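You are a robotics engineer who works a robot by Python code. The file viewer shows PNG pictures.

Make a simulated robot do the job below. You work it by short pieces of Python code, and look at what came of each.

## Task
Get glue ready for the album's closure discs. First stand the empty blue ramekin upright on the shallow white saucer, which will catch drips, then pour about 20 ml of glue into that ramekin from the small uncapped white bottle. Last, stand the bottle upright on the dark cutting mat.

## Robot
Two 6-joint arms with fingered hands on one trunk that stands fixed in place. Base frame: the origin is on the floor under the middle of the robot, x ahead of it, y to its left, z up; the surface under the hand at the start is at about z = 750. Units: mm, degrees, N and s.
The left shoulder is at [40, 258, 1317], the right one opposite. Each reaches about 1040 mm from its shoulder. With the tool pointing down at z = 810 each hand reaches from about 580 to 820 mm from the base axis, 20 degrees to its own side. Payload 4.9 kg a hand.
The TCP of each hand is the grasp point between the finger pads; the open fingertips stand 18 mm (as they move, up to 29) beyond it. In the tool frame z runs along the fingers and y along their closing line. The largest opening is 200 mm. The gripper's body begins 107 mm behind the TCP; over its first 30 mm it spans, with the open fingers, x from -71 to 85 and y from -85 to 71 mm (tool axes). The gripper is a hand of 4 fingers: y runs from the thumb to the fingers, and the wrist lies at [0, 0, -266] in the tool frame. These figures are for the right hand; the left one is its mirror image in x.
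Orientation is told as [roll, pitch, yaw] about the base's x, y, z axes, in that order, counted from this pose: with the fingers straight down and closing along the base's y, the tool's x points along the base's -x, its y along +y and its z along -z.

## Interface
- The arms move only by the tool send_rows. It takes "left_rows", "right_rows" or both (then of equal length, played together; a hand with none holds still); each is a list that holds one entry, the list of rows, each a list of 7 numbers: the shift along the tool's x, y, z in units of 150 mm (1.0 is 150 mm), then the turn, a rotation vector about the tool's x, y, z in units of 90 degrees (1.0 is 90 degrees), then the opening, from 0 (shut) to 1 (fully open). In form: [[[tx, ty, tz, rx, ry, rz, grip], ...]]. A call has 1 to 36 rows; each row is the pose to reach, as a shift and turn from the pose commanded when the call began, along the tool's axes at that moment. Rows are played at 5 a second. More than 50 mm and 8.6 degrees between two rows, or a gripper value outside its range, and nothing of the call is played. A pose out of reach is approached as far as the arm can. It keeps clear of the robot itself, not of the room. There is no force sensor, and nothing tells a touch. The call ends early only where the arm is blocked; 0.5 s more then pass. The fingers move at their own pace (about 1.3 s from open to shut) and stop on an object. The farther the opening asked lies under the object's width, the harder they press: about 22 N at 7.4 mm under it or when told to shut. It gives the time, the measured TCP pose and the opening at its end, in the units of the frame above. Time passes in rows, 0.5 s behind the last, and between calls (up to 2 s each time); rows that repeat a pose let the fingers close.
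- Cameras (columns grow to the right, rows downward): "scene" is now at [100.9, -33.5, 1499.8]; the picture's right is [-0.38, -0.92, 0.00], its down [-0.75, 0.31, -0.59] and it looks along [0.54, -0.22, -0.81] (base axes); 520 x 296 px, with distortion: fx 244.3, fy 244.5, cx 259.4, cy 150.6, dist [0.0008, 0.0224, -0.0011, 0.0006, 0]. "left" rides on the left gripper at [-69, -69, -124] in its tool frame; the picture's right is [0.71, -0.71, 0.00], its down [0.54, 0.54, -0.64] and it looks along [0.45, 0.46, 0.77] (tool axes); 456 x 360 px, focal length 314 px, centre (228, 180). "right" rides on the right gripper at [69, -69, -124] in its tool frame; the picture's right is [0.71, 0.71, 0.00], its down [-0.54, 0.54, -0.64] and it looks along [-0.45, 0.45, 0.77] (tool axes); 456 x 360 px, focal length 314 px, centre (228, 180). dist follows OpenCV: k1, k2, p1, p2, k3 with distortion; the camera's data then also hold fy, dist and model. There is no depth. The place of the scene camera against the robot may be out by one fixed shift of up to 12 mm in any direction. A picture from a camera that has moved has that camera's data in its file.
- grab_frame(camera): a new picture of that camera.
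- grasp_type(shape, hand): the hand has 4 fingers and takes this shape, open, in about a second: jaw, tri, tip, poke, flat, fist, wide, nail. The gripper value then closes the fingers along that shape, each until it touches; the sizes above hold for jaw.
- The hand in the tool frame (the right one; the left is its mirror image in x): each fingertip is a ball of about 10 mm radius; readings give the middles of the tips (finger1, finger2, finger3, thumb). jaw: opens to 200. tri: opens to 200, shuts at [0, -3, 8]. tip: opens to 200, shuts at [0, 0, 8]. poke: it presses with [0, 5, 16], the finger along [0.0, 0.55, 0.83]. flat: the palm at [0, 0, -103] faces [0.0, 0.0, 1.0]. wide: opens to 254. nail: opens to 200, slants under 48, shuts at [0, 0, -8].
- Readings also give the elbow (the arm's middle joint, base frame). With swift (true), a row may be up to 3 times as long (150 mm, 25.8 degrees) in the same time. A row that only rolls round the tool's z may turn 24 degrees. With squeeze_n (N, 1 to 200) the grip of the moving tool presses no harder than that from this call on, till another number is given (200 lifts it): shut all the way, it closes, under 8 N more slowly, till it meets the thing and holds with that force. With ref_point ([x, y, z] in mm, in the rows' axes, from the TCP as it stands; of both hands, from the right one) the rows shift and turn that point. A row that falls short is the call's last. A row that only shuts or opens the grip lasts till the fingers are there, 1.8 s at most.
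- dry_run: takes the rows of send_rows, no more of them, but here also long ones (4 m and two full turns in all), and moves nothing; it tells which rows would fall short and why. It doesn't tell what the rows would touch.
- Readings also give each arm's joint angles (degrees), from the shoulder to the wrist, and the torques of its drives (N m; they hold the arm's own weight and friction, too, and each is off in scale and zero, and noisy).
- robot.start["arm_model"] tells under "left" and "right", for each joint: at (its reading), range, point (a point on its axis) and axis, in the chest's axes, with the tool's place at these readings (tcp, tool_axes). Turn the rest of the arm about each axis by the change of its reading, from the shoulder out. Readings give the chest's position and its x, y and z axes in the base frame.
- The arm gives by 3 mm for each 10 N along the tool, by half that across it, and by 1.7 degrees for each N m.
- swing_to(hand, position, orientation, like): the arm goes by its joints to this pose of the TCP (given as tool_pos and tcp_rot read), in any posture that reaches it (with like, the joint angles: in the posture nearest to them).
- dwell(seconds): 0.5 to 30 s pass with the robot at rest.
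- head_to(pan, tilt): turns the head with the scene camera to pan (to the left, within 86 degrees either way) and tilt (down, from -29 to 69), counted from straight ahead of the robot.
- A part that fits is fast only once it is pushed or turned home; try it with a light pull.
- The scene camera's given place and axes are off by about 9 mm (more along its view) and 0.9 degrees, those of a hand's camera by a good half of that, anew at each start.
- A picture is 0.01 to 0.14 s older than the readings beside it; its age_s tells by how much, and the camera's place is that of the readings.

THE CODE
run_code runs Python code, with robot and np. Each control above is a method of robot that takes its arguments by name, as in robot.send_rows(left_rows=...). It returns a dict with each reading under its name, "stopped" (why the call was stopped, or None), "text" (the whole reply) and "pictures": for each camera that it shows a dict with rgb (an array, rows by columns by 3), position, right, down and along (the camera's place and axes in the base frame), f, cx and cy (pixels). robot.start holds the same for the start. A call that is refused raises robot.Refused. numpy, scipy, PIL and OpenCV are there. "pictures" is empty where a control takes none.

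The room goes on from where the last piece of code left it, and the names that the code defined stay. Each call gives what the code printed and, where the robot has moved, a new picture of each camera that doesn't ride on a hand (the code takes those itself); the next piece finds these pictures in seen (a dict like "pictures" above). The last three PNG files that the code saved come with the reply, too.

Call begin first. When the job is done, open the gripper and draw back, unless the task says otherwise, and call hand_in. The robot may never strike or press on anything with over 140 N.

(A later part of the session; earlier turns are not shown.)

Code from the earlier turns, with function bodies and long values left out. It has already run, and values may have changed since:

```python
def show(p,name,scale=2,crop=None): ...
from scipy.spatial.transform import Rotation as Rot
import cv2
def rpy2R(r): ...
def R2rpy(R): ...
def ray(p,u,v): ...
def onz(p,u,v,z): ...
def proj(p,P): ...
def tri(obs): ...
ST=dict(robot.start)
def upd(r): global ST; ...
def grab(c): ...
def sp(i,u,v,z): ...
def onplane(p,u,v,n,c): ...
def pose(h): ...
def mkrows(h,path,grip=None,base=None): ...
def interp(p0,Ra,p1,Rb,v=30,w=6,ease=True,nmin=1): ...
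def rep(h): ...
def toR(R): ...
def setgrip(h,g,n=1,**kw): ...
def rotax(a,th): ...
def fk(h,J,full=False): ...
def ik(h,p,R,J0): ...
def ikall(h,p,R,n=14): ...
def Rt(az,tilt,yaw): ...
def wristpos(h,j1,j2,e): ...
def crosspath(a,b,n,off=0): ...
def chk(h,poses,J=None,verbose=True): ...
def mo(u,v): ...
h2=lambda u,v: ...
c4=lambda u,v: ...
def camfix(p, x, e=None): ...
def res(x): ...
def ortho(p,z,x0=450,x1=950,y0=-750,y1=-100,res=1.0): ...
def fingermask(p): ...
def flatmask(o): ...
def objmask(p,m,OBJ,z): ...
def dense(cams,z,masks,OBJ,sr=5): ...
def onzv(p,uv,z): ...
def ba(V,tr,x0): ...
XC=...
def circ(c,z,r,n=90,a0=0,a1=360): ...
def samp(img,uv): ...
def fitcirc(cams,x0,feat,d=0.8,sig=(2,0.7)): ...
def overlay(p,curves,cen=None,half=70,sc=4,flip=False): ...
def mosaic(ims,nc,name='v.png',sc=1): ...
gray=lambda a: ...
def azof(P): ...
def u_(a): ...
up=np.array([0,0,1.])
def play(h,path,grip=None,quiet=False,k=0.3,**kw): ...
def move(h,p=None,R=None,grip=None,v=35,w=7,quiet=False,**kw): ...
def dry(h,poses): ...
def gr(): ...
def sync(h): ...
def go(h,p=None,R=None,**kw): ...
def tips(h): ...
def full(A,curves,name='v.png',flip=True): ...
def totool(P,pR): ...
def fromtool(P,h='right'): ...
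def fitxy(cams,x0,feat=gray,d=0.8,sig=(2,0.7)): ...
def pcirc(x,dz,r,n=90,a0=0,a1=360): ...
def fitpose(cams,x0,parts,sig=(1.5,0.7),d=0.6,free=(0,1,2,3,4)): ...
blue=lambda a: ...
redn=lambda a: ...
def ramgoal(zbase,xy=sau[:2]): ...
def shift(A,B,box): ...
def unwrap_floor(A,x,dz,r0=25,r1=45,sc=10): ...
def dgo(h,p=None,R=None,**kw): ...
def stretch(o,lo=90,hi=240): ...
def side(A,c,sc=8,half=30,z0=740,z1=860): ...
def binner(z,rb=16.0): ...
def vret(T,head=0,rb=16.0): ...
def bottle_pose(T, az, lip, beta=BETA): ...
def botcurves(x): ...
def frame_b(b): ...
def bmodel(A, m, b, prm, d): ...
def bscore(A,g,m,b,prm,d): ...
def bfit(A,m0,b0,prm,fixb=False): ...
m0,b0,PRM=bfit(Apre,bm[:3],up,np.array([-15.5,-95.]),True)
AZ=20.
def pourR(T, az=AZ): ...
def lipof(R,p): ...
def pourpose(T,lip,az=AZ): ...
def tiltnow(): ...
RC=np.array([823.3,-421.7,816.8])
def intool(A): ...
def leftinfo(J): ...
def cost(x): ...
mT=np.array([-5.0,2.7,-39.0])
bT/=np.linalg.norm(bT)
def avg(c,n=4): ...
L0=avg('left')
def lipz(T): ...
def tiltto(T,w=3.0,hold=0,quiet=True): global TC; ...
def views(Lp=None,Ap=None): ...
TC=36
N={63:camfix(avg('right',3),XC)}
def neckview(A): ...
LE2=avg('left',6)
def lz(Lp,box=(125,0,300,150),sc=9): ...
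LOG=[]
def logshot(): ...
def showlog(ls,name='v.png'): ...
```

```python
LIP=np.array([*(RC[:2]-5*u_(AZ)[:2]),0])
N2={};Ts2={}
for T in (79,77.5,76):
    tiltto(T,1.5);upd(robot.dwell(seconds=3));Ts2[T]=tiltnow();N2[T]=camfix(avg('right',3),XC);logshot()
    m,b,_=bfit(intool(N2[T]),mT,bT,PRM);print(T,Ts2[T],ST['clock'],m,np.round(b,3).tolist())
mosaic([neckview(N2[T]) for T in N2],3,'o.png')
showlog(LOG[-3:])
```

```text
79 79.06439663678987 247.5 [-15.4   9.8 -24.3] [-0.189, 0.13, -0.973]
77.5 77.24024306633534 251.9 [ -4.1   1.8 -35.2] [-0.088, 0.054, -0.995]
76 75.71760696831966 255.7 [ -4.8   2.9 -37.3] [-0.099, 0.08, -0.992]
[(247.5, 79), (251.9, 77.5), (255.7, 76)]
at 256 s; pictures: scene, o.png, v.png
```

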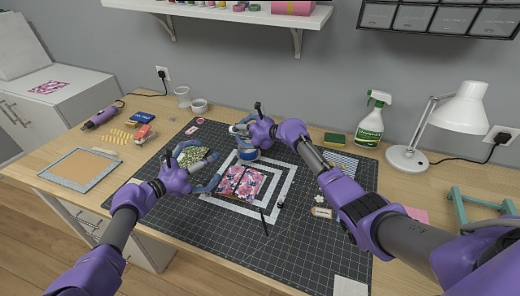

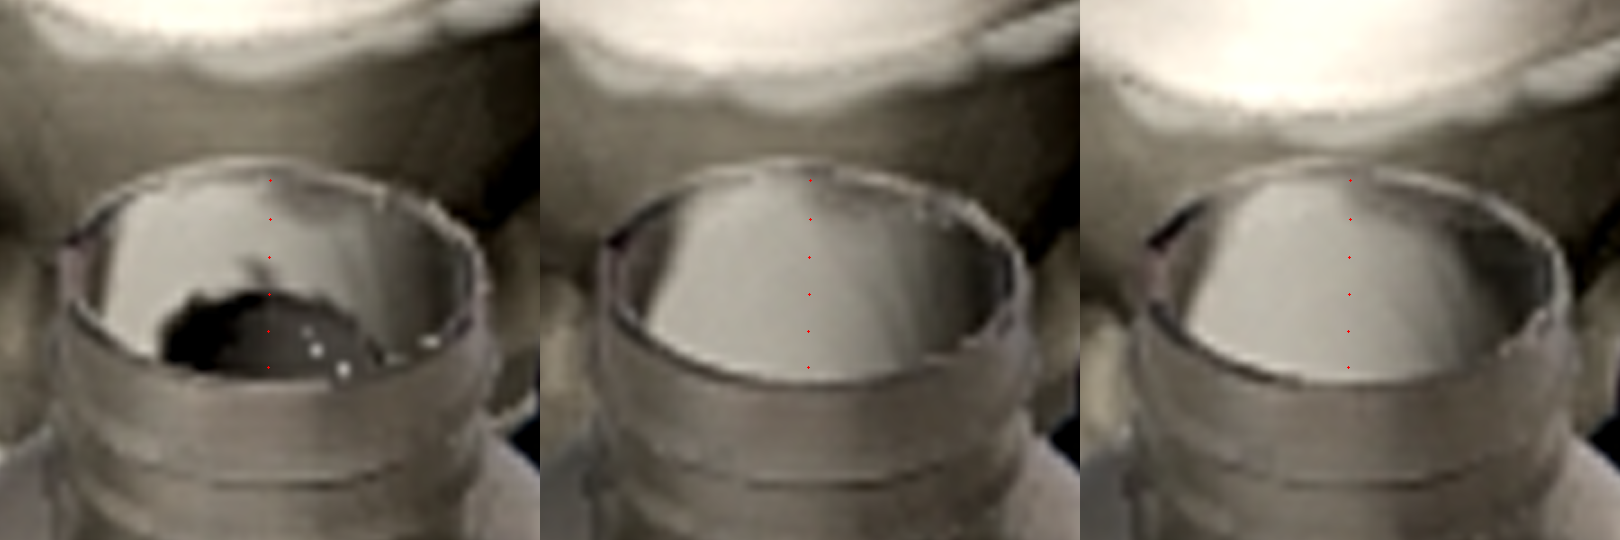

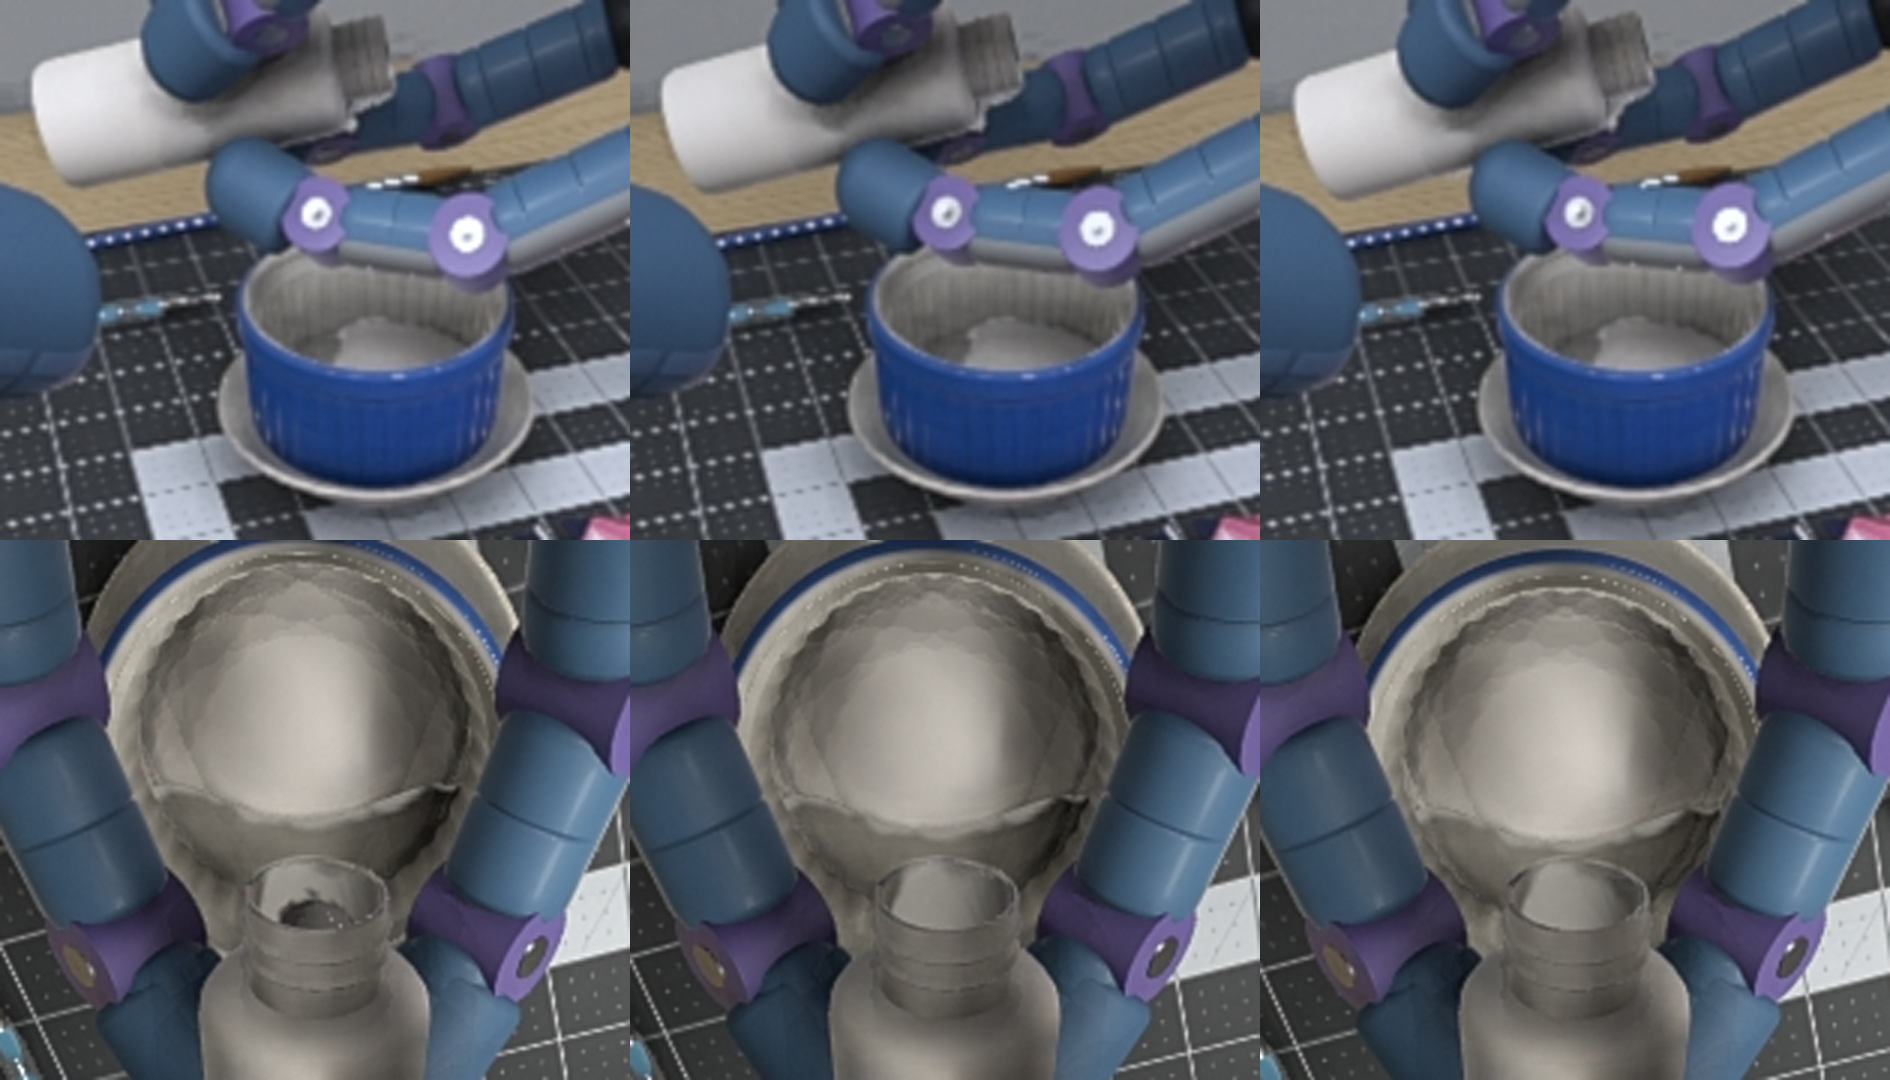

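```python
def vt(T,d): return vret(T,-d*np.cos(np.radians(T)))
print([round(vt(*a),1) for a in [(67.7,8.3),(69.9,5.3),(71.5,3.9),(79.06,5.8)]])
tiltto(85,1.5);print(tiltnow(),lipof(pose('right')[1],pose('right')[0]),ST['clock'])
upd(robot.dwell(seconds=3.5));logshot()
upd(robot.dwell(seconds=4.5));logshot()
tiltto(81,1.5);upd(robot.dwell(seconds=4));Ts2[81]=tiltnow();N2[81]=camfix(avg('right',3),XC);logshot();print(Ts2[81])
mosaic([neckview(N2[81])],1,'o.png')
showlog(LOG[-3:])
```

```text
[np.float64(51.4), np.float64(51.1), np.float64(50.2), np.float64(36.0)]
84.80712737850945 [ 817.  -424.3  883.1] 257.2
81.16547241952996
[(260.8, 85), (265.7, 85), (271.4, 81)]
at 271 s; pictures: scene, o.png, v.png
```

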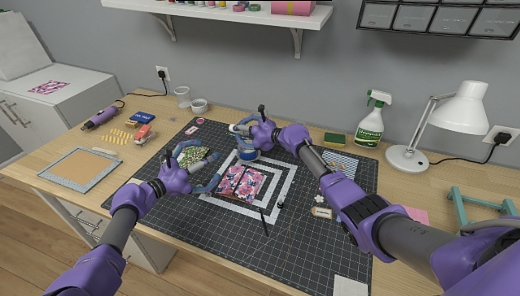

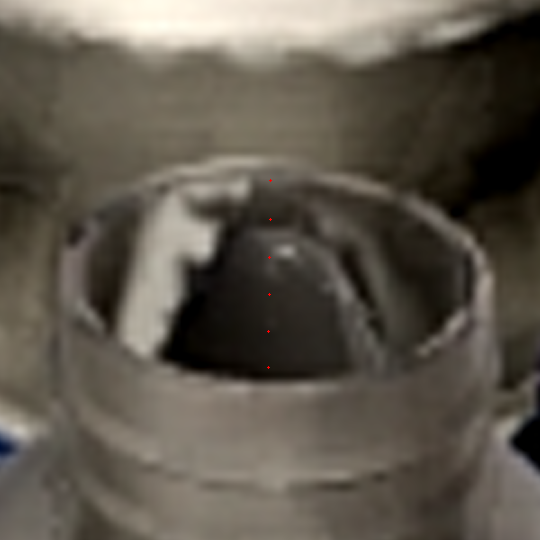

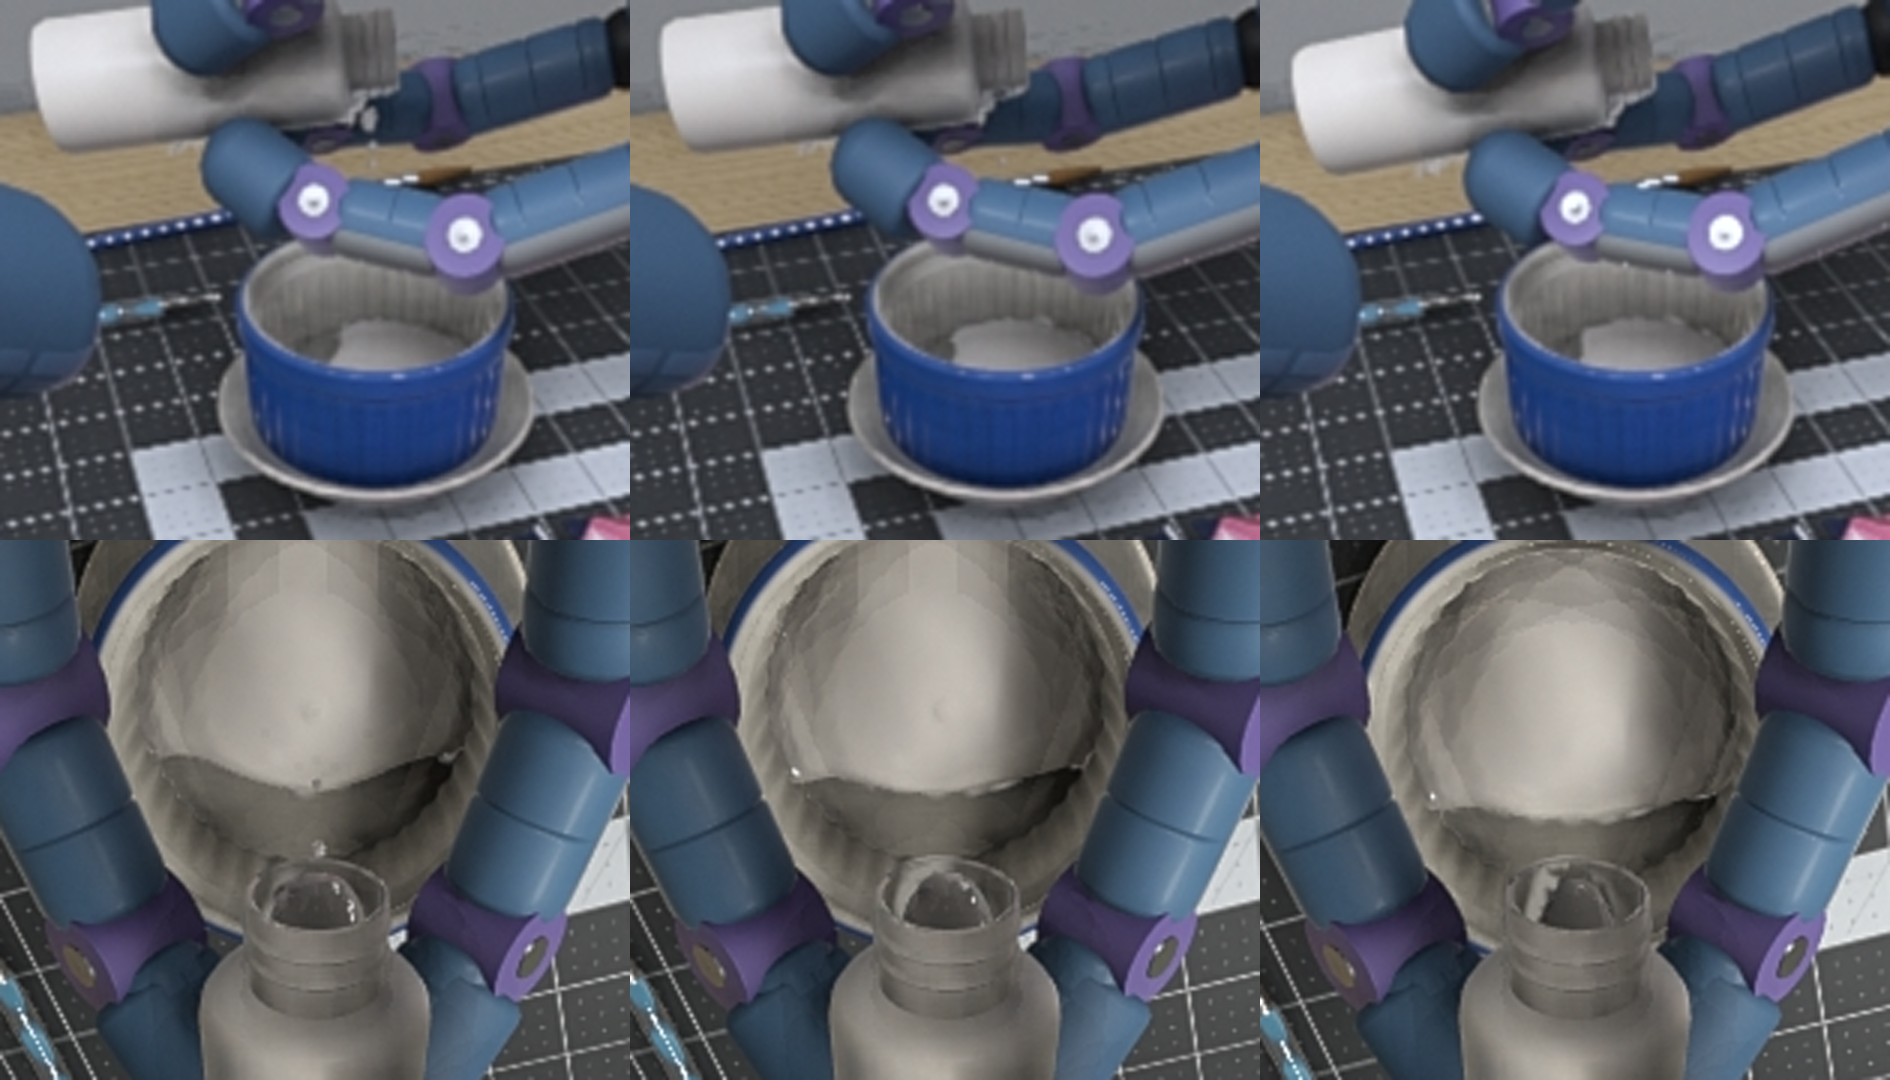

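```python
tiltto(80.2,1.0);upd(robot.dwell(seconds=3));Ts2[80.2]=tiltnow();N2[80.2]=camfix(avg('right',3),XC);print(Ts2[80.2])
Lq=avg('left',4)
mosaic([lz(Lq)],1)
mosaic([neckview(N2[80.2]),cv2.resize(N2[80.2]['rgb'].astype(np.uint8)[::-1,::-1],(684,540))[:,72:612]],2,'o.png')
```

```text
80.07631909497081
at 275 s; pictures: scene, v.png, o.png
```

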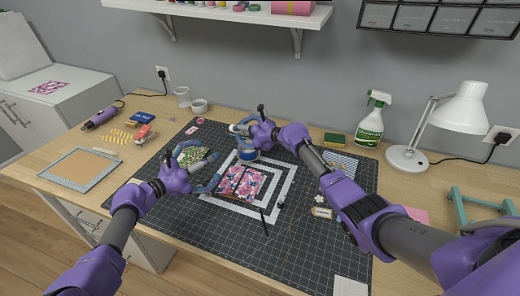

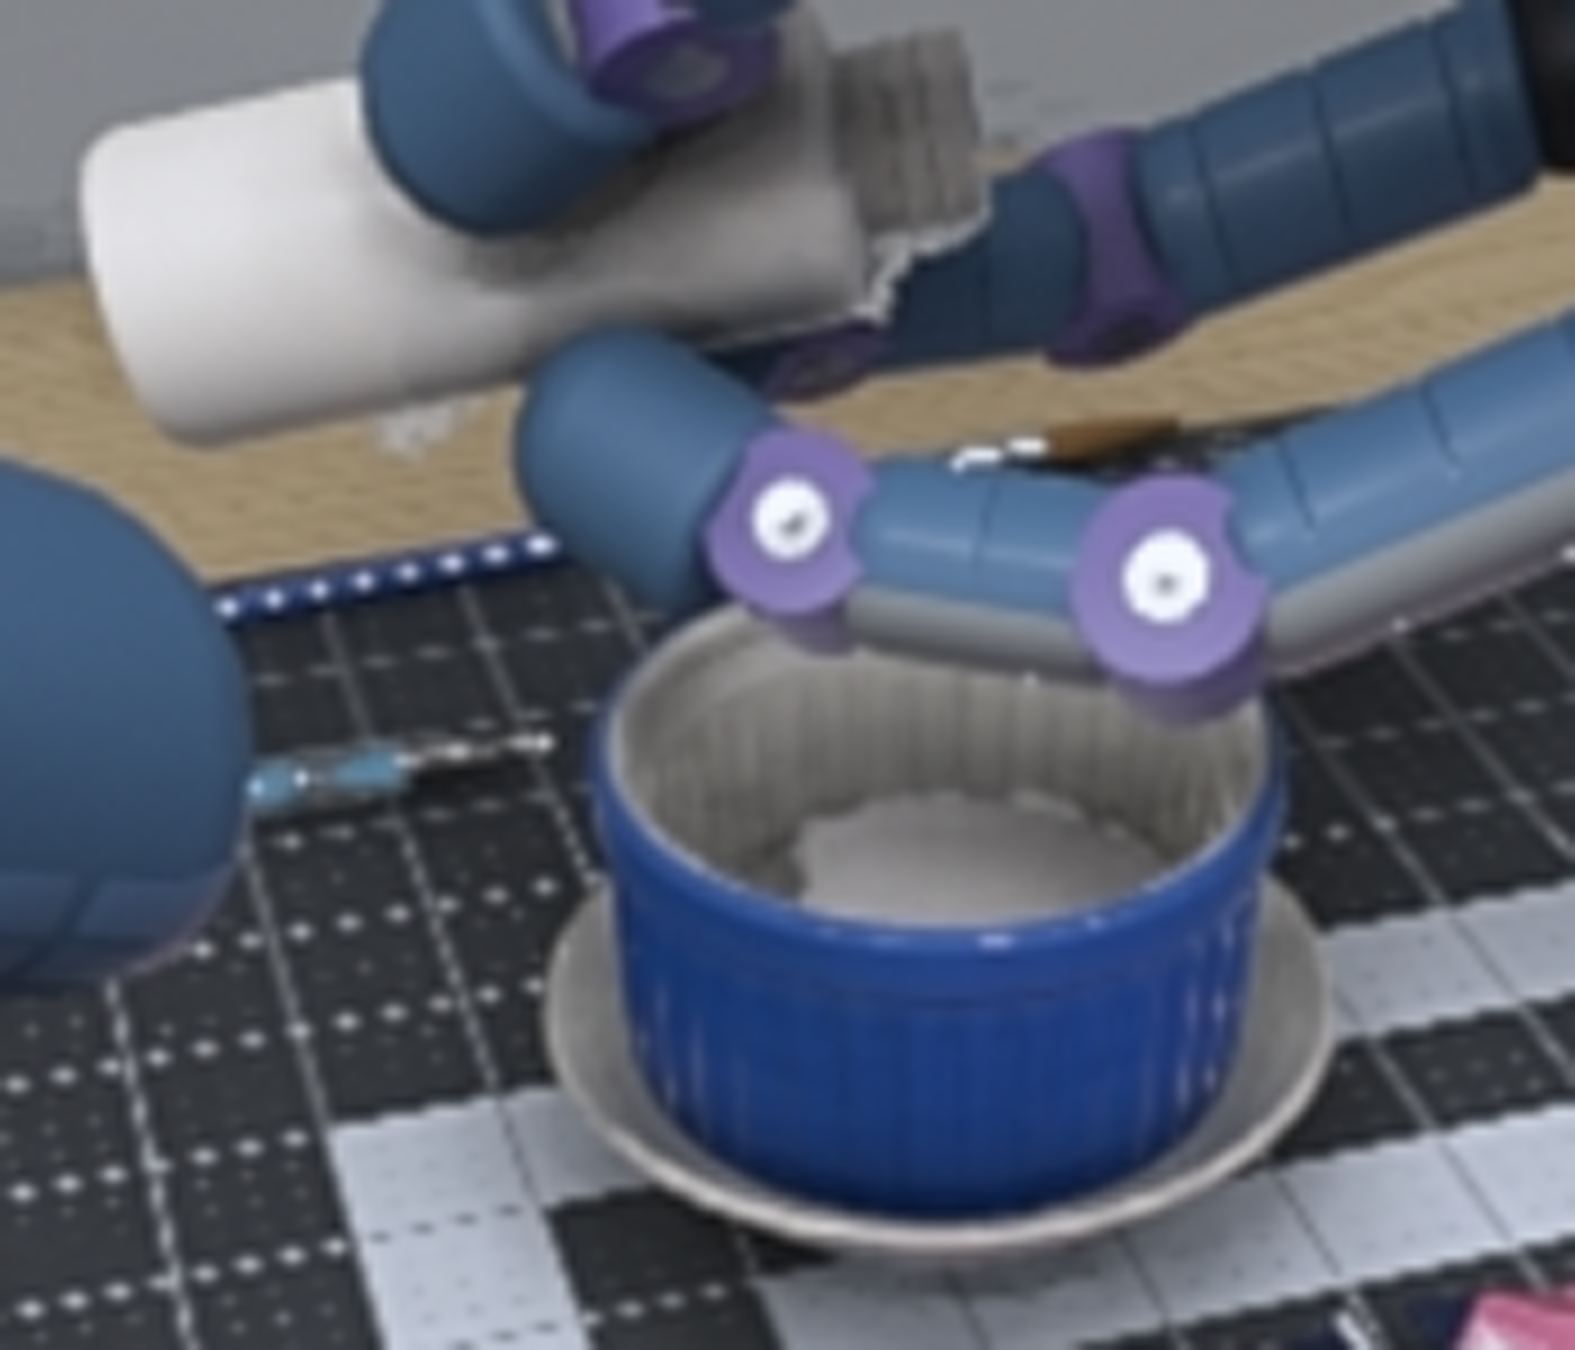

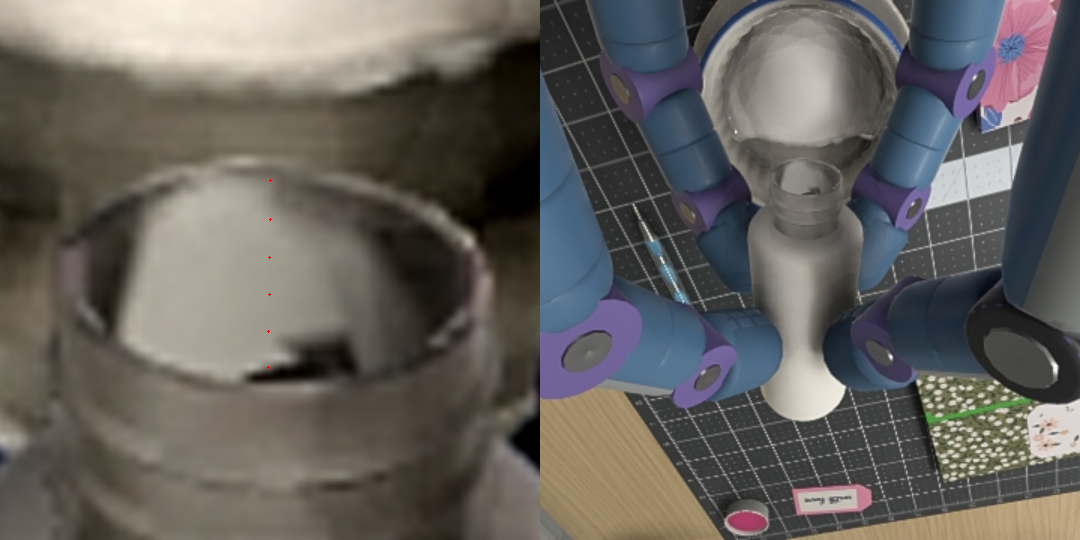

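```python
LIP=np.array([*(RC[:2]-19*u_(AZ)[:2]),0])
dgo('right',*pourpose(79,LIP+lipz(79)*up),v=4,quiet=True,k=0);TC=79
print('neck V',[round(vt(*a),1) for a in [(81.17,2.3),(80.08,10.2)]])
# check slip in the hand: base arc and shoulder positions over time
for k,AA in [(63,N[63]),(68,N[68]),(73,N[73]),(79,N2[79]),(81,N2[81]),(80.2,N2[80.2])]:
    print(k,'base',shift(N[68],AA,(205,78,260,105)),'neck',shift(N[68],AA,(208,205,255,232)),'finger',shift(N[68],AA,(150,90,200,130)))
# level from the left camera
Lq=avg('left',6)
xl=fitpose([LE2],[*RC,0.2,-0.5],[(redn,0,42.8,0,360,120)],free=(0,1,2));xl0=fitpose([L0],[*RC,0.2,-0.5],[(redn,0,42.8,0,360,120)],free=(0,1,2));print(xl,xl0)
def unwrap_wall(A,x,a0,a1,sc=14,z0=-46,z1=-24):
    a=np.radians(np.linspace(a0,a1,900));dz=np.arange(z1,z0,-1/sc);aa,dd=np.meshgrid(a,dz);rr=37.9+(dd+39)*0.05
    Rr=Rot.from_rotvec(np.radians([x[3],x[4],0])).as_matrix()
    P=x[:3]+np.c_[(rr*np.cos(aa)).ravel(),(rr*np.sin(aa)).ravel(),dd.ravel()]@Rr.T
    uv=proj(A,P).reshape(*aa.shape,2).astype(np.float32)
    o=cv2.remap(np.asarray(A['rgb']).astype(np.float32),uv[...,0],uv[...,1],cv2.INTER_CUBIC);o=stretch(o,50,190)
    for c in range(20,900,60):
        for k in (-39,-37,-35,-33,-31): cv2.circle(o,(c,int((z1-k)*sc)),2 if k==-39 else 1,(255,0,0),-1)
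    return o
A=camfix(avg('right',3),XC);xa=fitpose([A],[*RC,0.2,-0.5],[(redn,0,42.8,0,360,120)],free=(0,1,2));print(xa)
def topview(A,x,dz,sc=7):
    g=np.arange(-45,45,1/sc);X,Y=np.meshgrid(g,g);P=x[:3]+np.outer(X.ravel(),-u_(AZ+90))*-1+np.outer(Y.ravel(),u_(AZ))+dz*up
    uv=proj(A,P).reshape(*X.shape,2).astype(np.float32);o=cv2.remap(np.asarray(A['rgb']).astype(np.uint8),uv[...,0],uv[...,1],cv2.INTER_CUBIC)
    for i in range(-40,41,10):
        for j in range(-40,41,10): cv2.circle(o,((i+45)*sc,(j+45)*sc),1,(255,0,0),-1)
    cv2.circle(o,(45*sc,45*sc),int(38*sc),(0,255,0),1);return o
mosaic([unwrap_wall(LL,xl0,-10,-130) for LL in (L0,LE2,Lq)],1)
mosaic([topview(A,xa,-37),topview(N2[80.2],fitpose([N2[80.2]],[*RC,0.2,-0.5],[(redn,0,42.8,0,360,120)],free=(0,1,2)),-37)],2,'o.png')
```

```text
neck V [np.float64(32.6), np.float64(31.8)]
63 base [0.0, -0.02] neck [-0.23, -0.59] finger [0.75, 0.37]
68 base [0.08, 0.03] neck [-0.2, -0.15] finger [-0.0, 0.01]
73 base [0.26, 0.04] neck [-2.76, -0.29] finger [0.81, 0.65]
79 base [0.37, 0.15] neck None finger [0.81, 0.38]
81 base [0.34, 0.29] neck None finger [1.17, 0.29]
80.2 base [0.35, 0.32] neck None finger [1.05, 0.29]
[ 821.7 -423.5  809.2    0.2   -0.5] [ 821.3 -422.3  810.2    0.2   -0.5]
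[ 823.1 -423.4  819.2    0.2   -0.5]
at 279 s; pictures: scene, v.png, o.png
```

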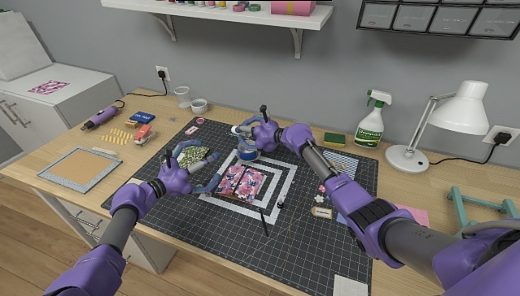

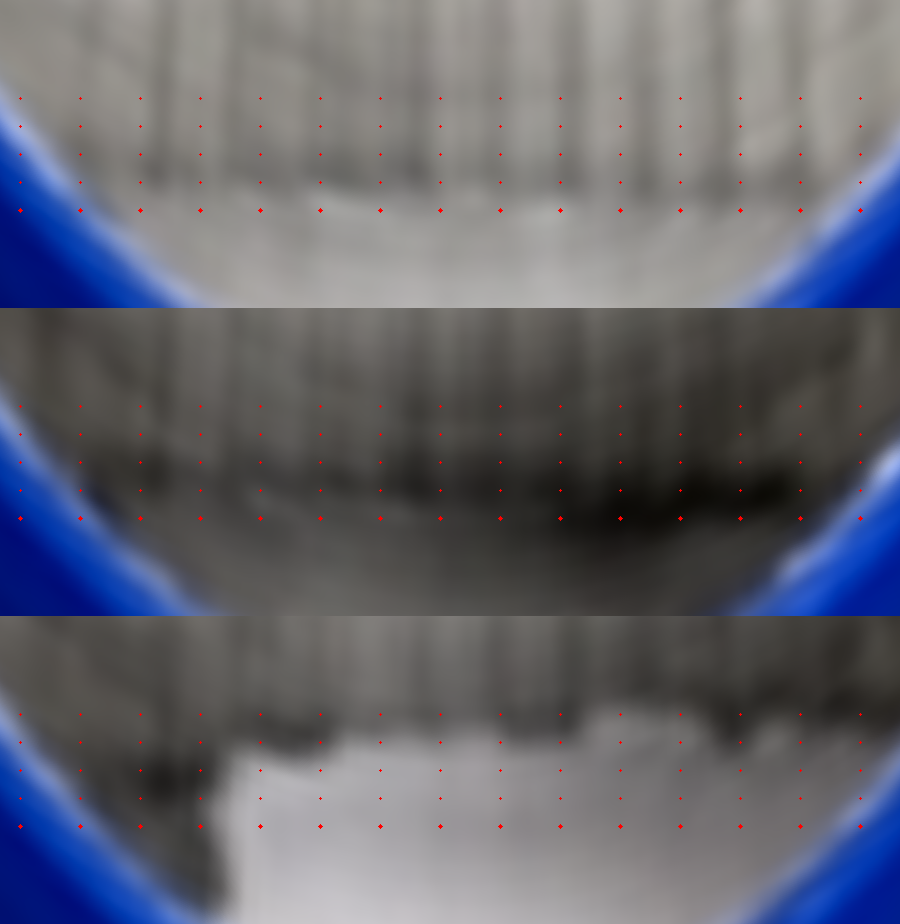

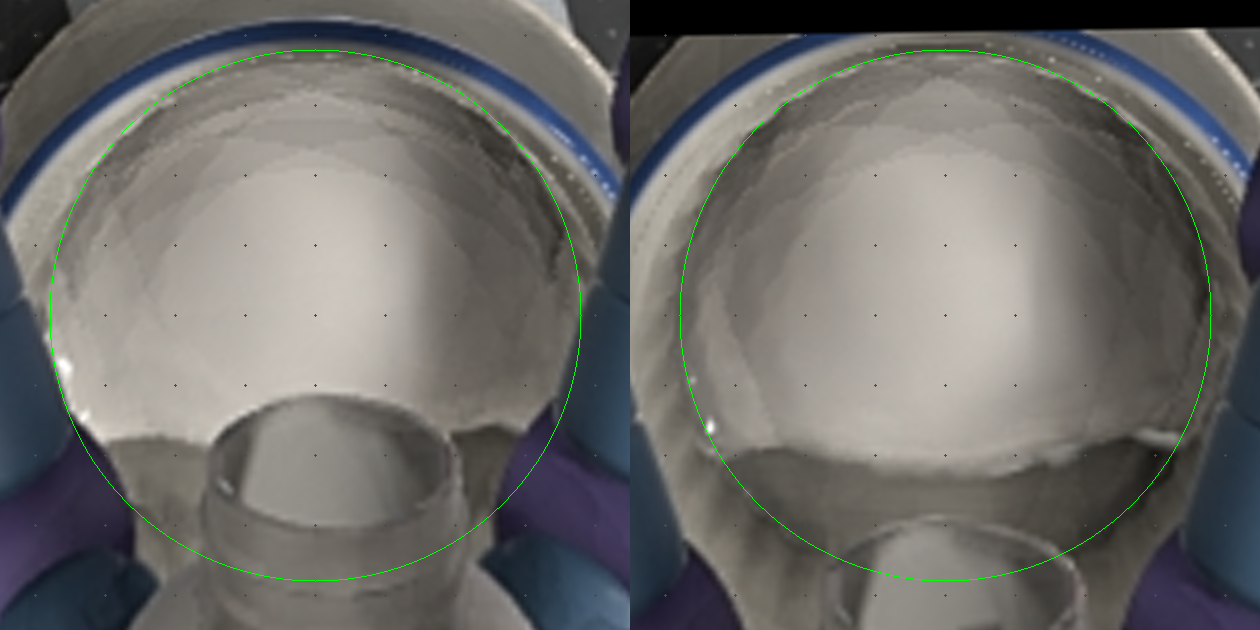

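```python
tiltto(86,1.75);print(tiltnow(),lipof(pose('right')[1],pose('right')[0]),ST['clock'])
upd(robot.dwell(seconds=1.5));logshot()
upd(robot.dwell(seconds=2.0));logshot()
tiltto(81.3,1.6);upd(robot.dwell(seconds=5));Ts2[81.3]=tiltnow();N2[81.3]=camfix(avg('right',3),XC);logshot();print(Ts2[81.3])
mosaic([neckview(N2[81.3])],1,'o.png')
showlog(LOG[-3:])
```

```text
85.86877680670167 [ 804.9 -429.9  883. ] 280.3
81.265892342101
[(281.9, 86), (284.3, 86), (290.8, 81.3)]
at 291 s; pictures: scene, o.png, v.png
```

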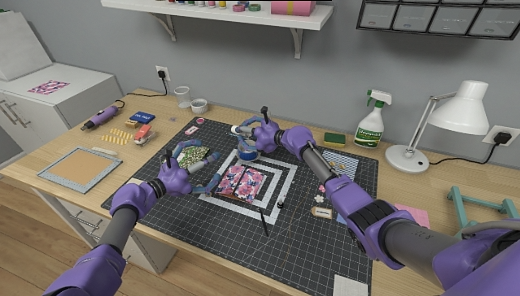

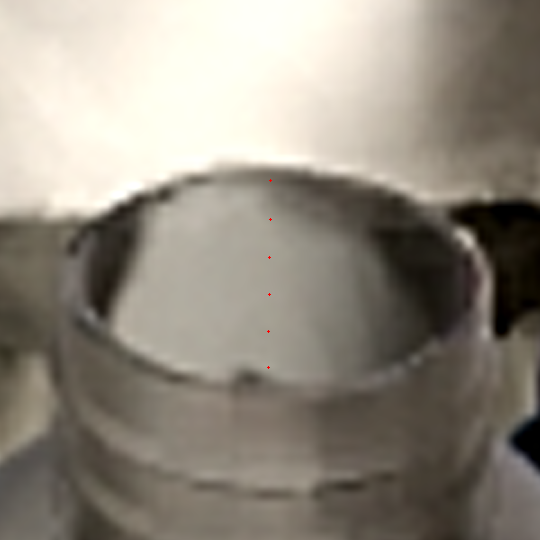

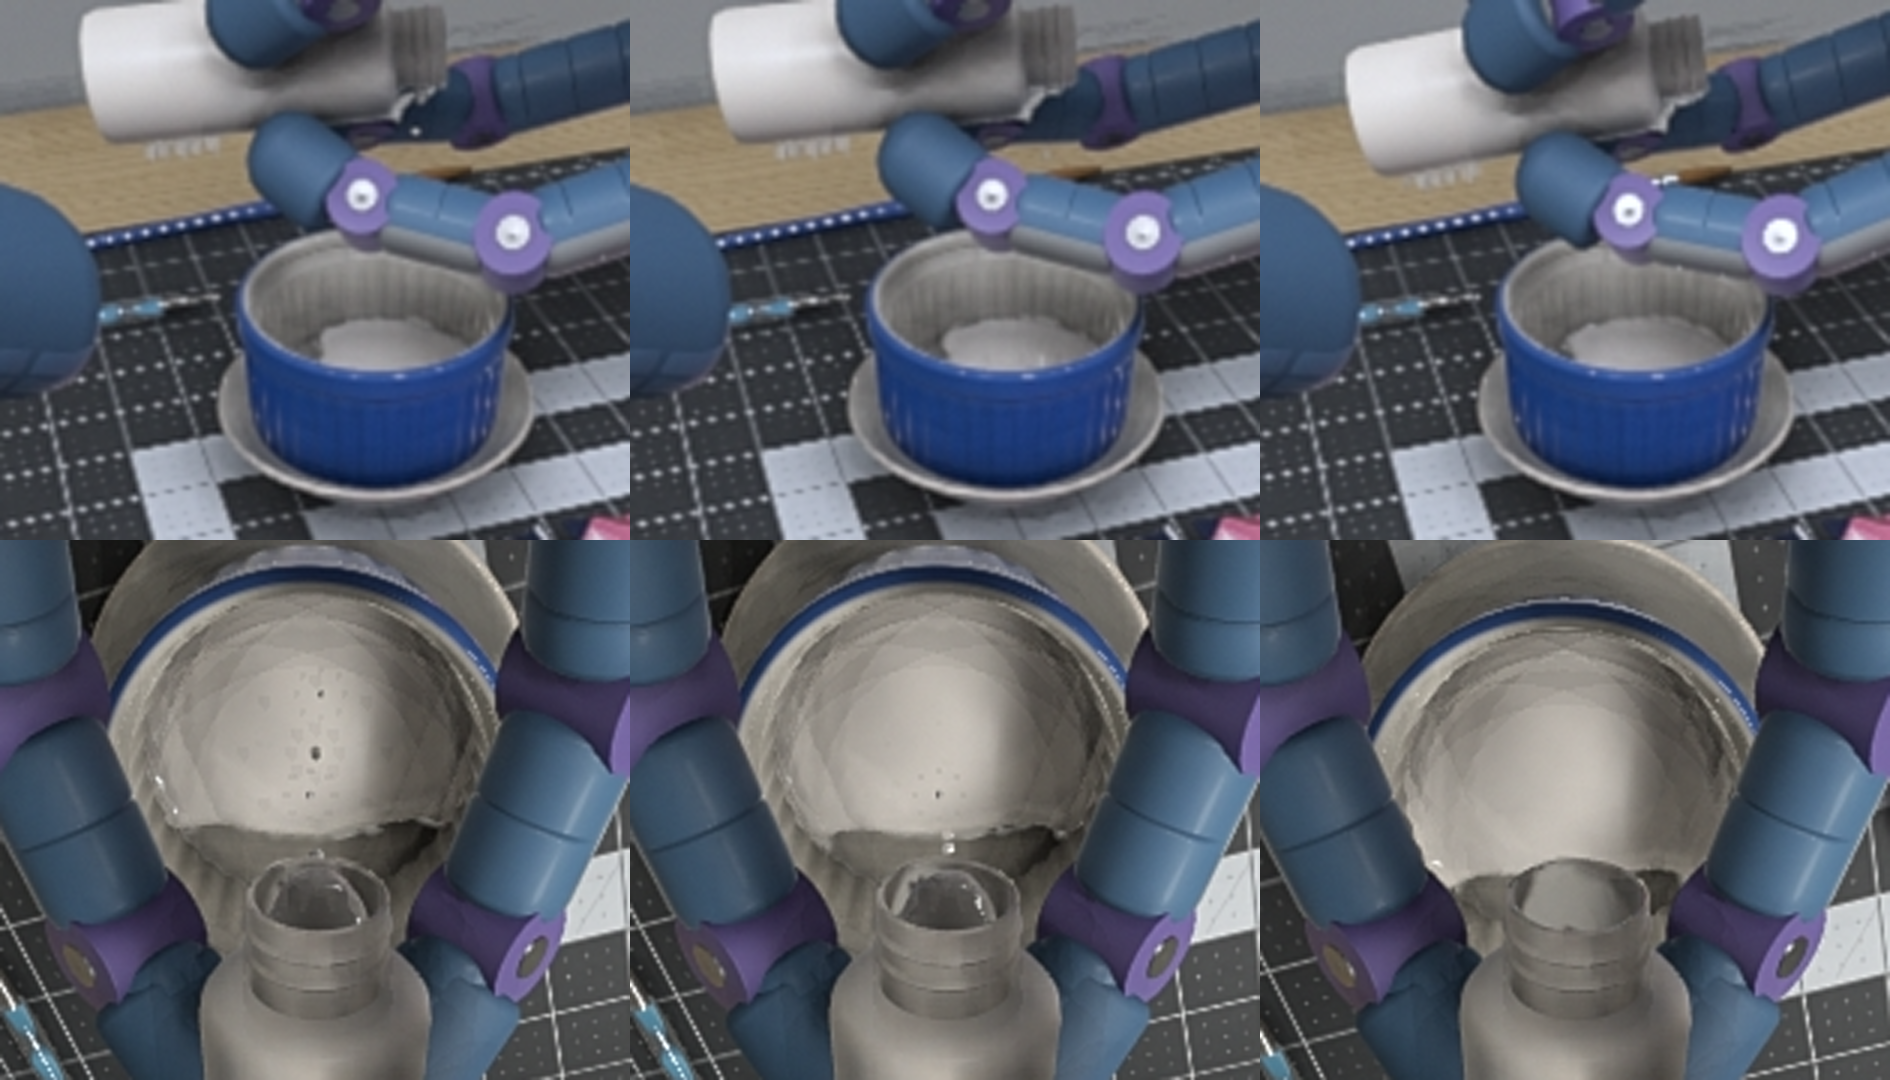

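```python
print(51.0-vt(81.27,10.7))
def backpose(T):
    off=np.interp(T,[20,35,50,65,74,78,81.3],[-30,-48,-58,-55,-45,-30,-19])
    z=np.interp(T,[20,35,50,60,70,80,90],[940,928,908,896,886,882,884])
    return pourpose(T,np.array([*(RC[:2]+off*u_(AZ)[:2]),z]))
path=[backpose(T) for T in np.r_[np.arange(80.5,73,-0.75),np.arange(73,49,-1.5)]]
print(chk('right',path[::5],verbose=False))
play('right',path,k=0);TC=50.5;logshot()
upd(robot.dwell(seconds=3));logshot()
path=[backpose(T) for T in np.arange(49,34,-1.0)]
print(chk('right',path[::5],verbose=False))
play('right',path,k=0);TC=35
upd(robot.dwell(seconds=8));logshot()
showlog(LOG[-3:])
```

```text
21.824661274293167
(np.float64(6.325251682856995e-13), array([ 32.2,  24.9,   0. ,  66. ,  65.6, -75.7, 122.3]))
right t 296.4 pos [802.0, -431.3, 886.7] rot [-32.9, 27.8, 147.2] w 28.7 J [31.9, 24.9, 0.0, 66.1, 65.3, -75.6, 122.3] elbow [249.3, -414.9, 1047.5] stop None
   resid [-0.7 -1.2 -2.1] [-0.3  0.2 -0. ]
(np.float64(7.29103139539051e-13), array([ 41.1,  21.5,   0. ,  59. ,  60. , -90.5, 129.9]))
right t 303.3 pos [804.5, -428.1, 899.7] rot [-20.0, 17.8, 152.2] w 28.7 J [44.5, 20.2, 0.0, 55.5, 57.8, -94.8, 131.7] elbow [308.5, -386.1, 1088.5] stop None
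   resid [-1.6  0.8 -0.8] [-0.3  0.2 -0. ]
[(296.4, 50.5), (299.9, 50.5), (311.4, 35)]
at 311 s; pictures: scene, v.png
```

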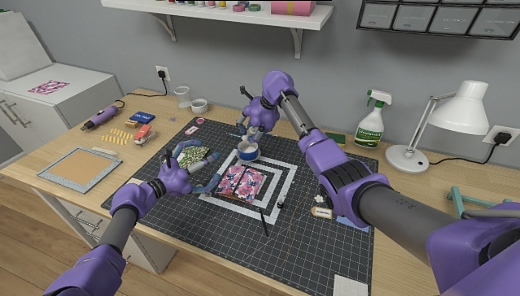

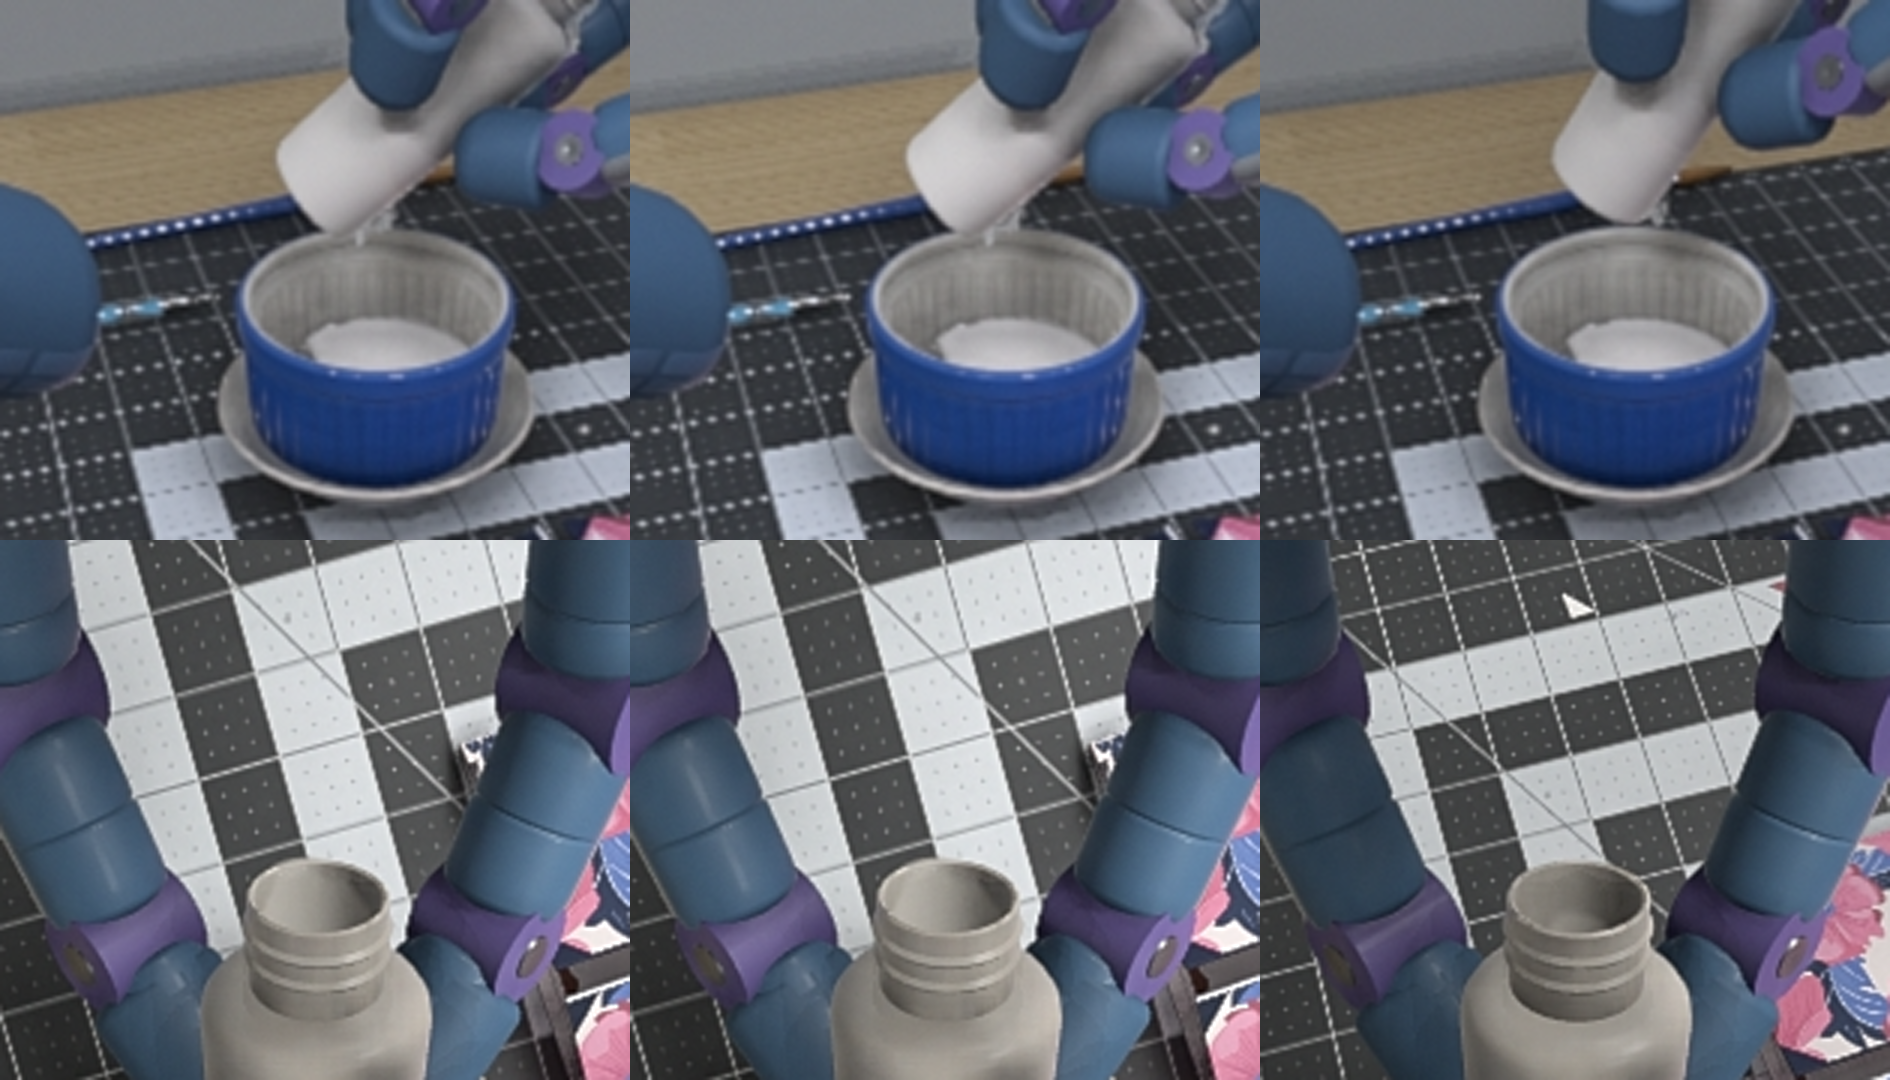

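```python
upd(robot.dwell(seconds=20))
Lq=avg('left',6)
mosaic([lz(Lq,(150,0,325,150),8)],1)
mosaic([unwrap_wall(LL,xl0,-10,-130) for LL in (L0,Lq)],1,'o.png')
```

```text
at 331 s; pictures: scene, v.png, o.png
```

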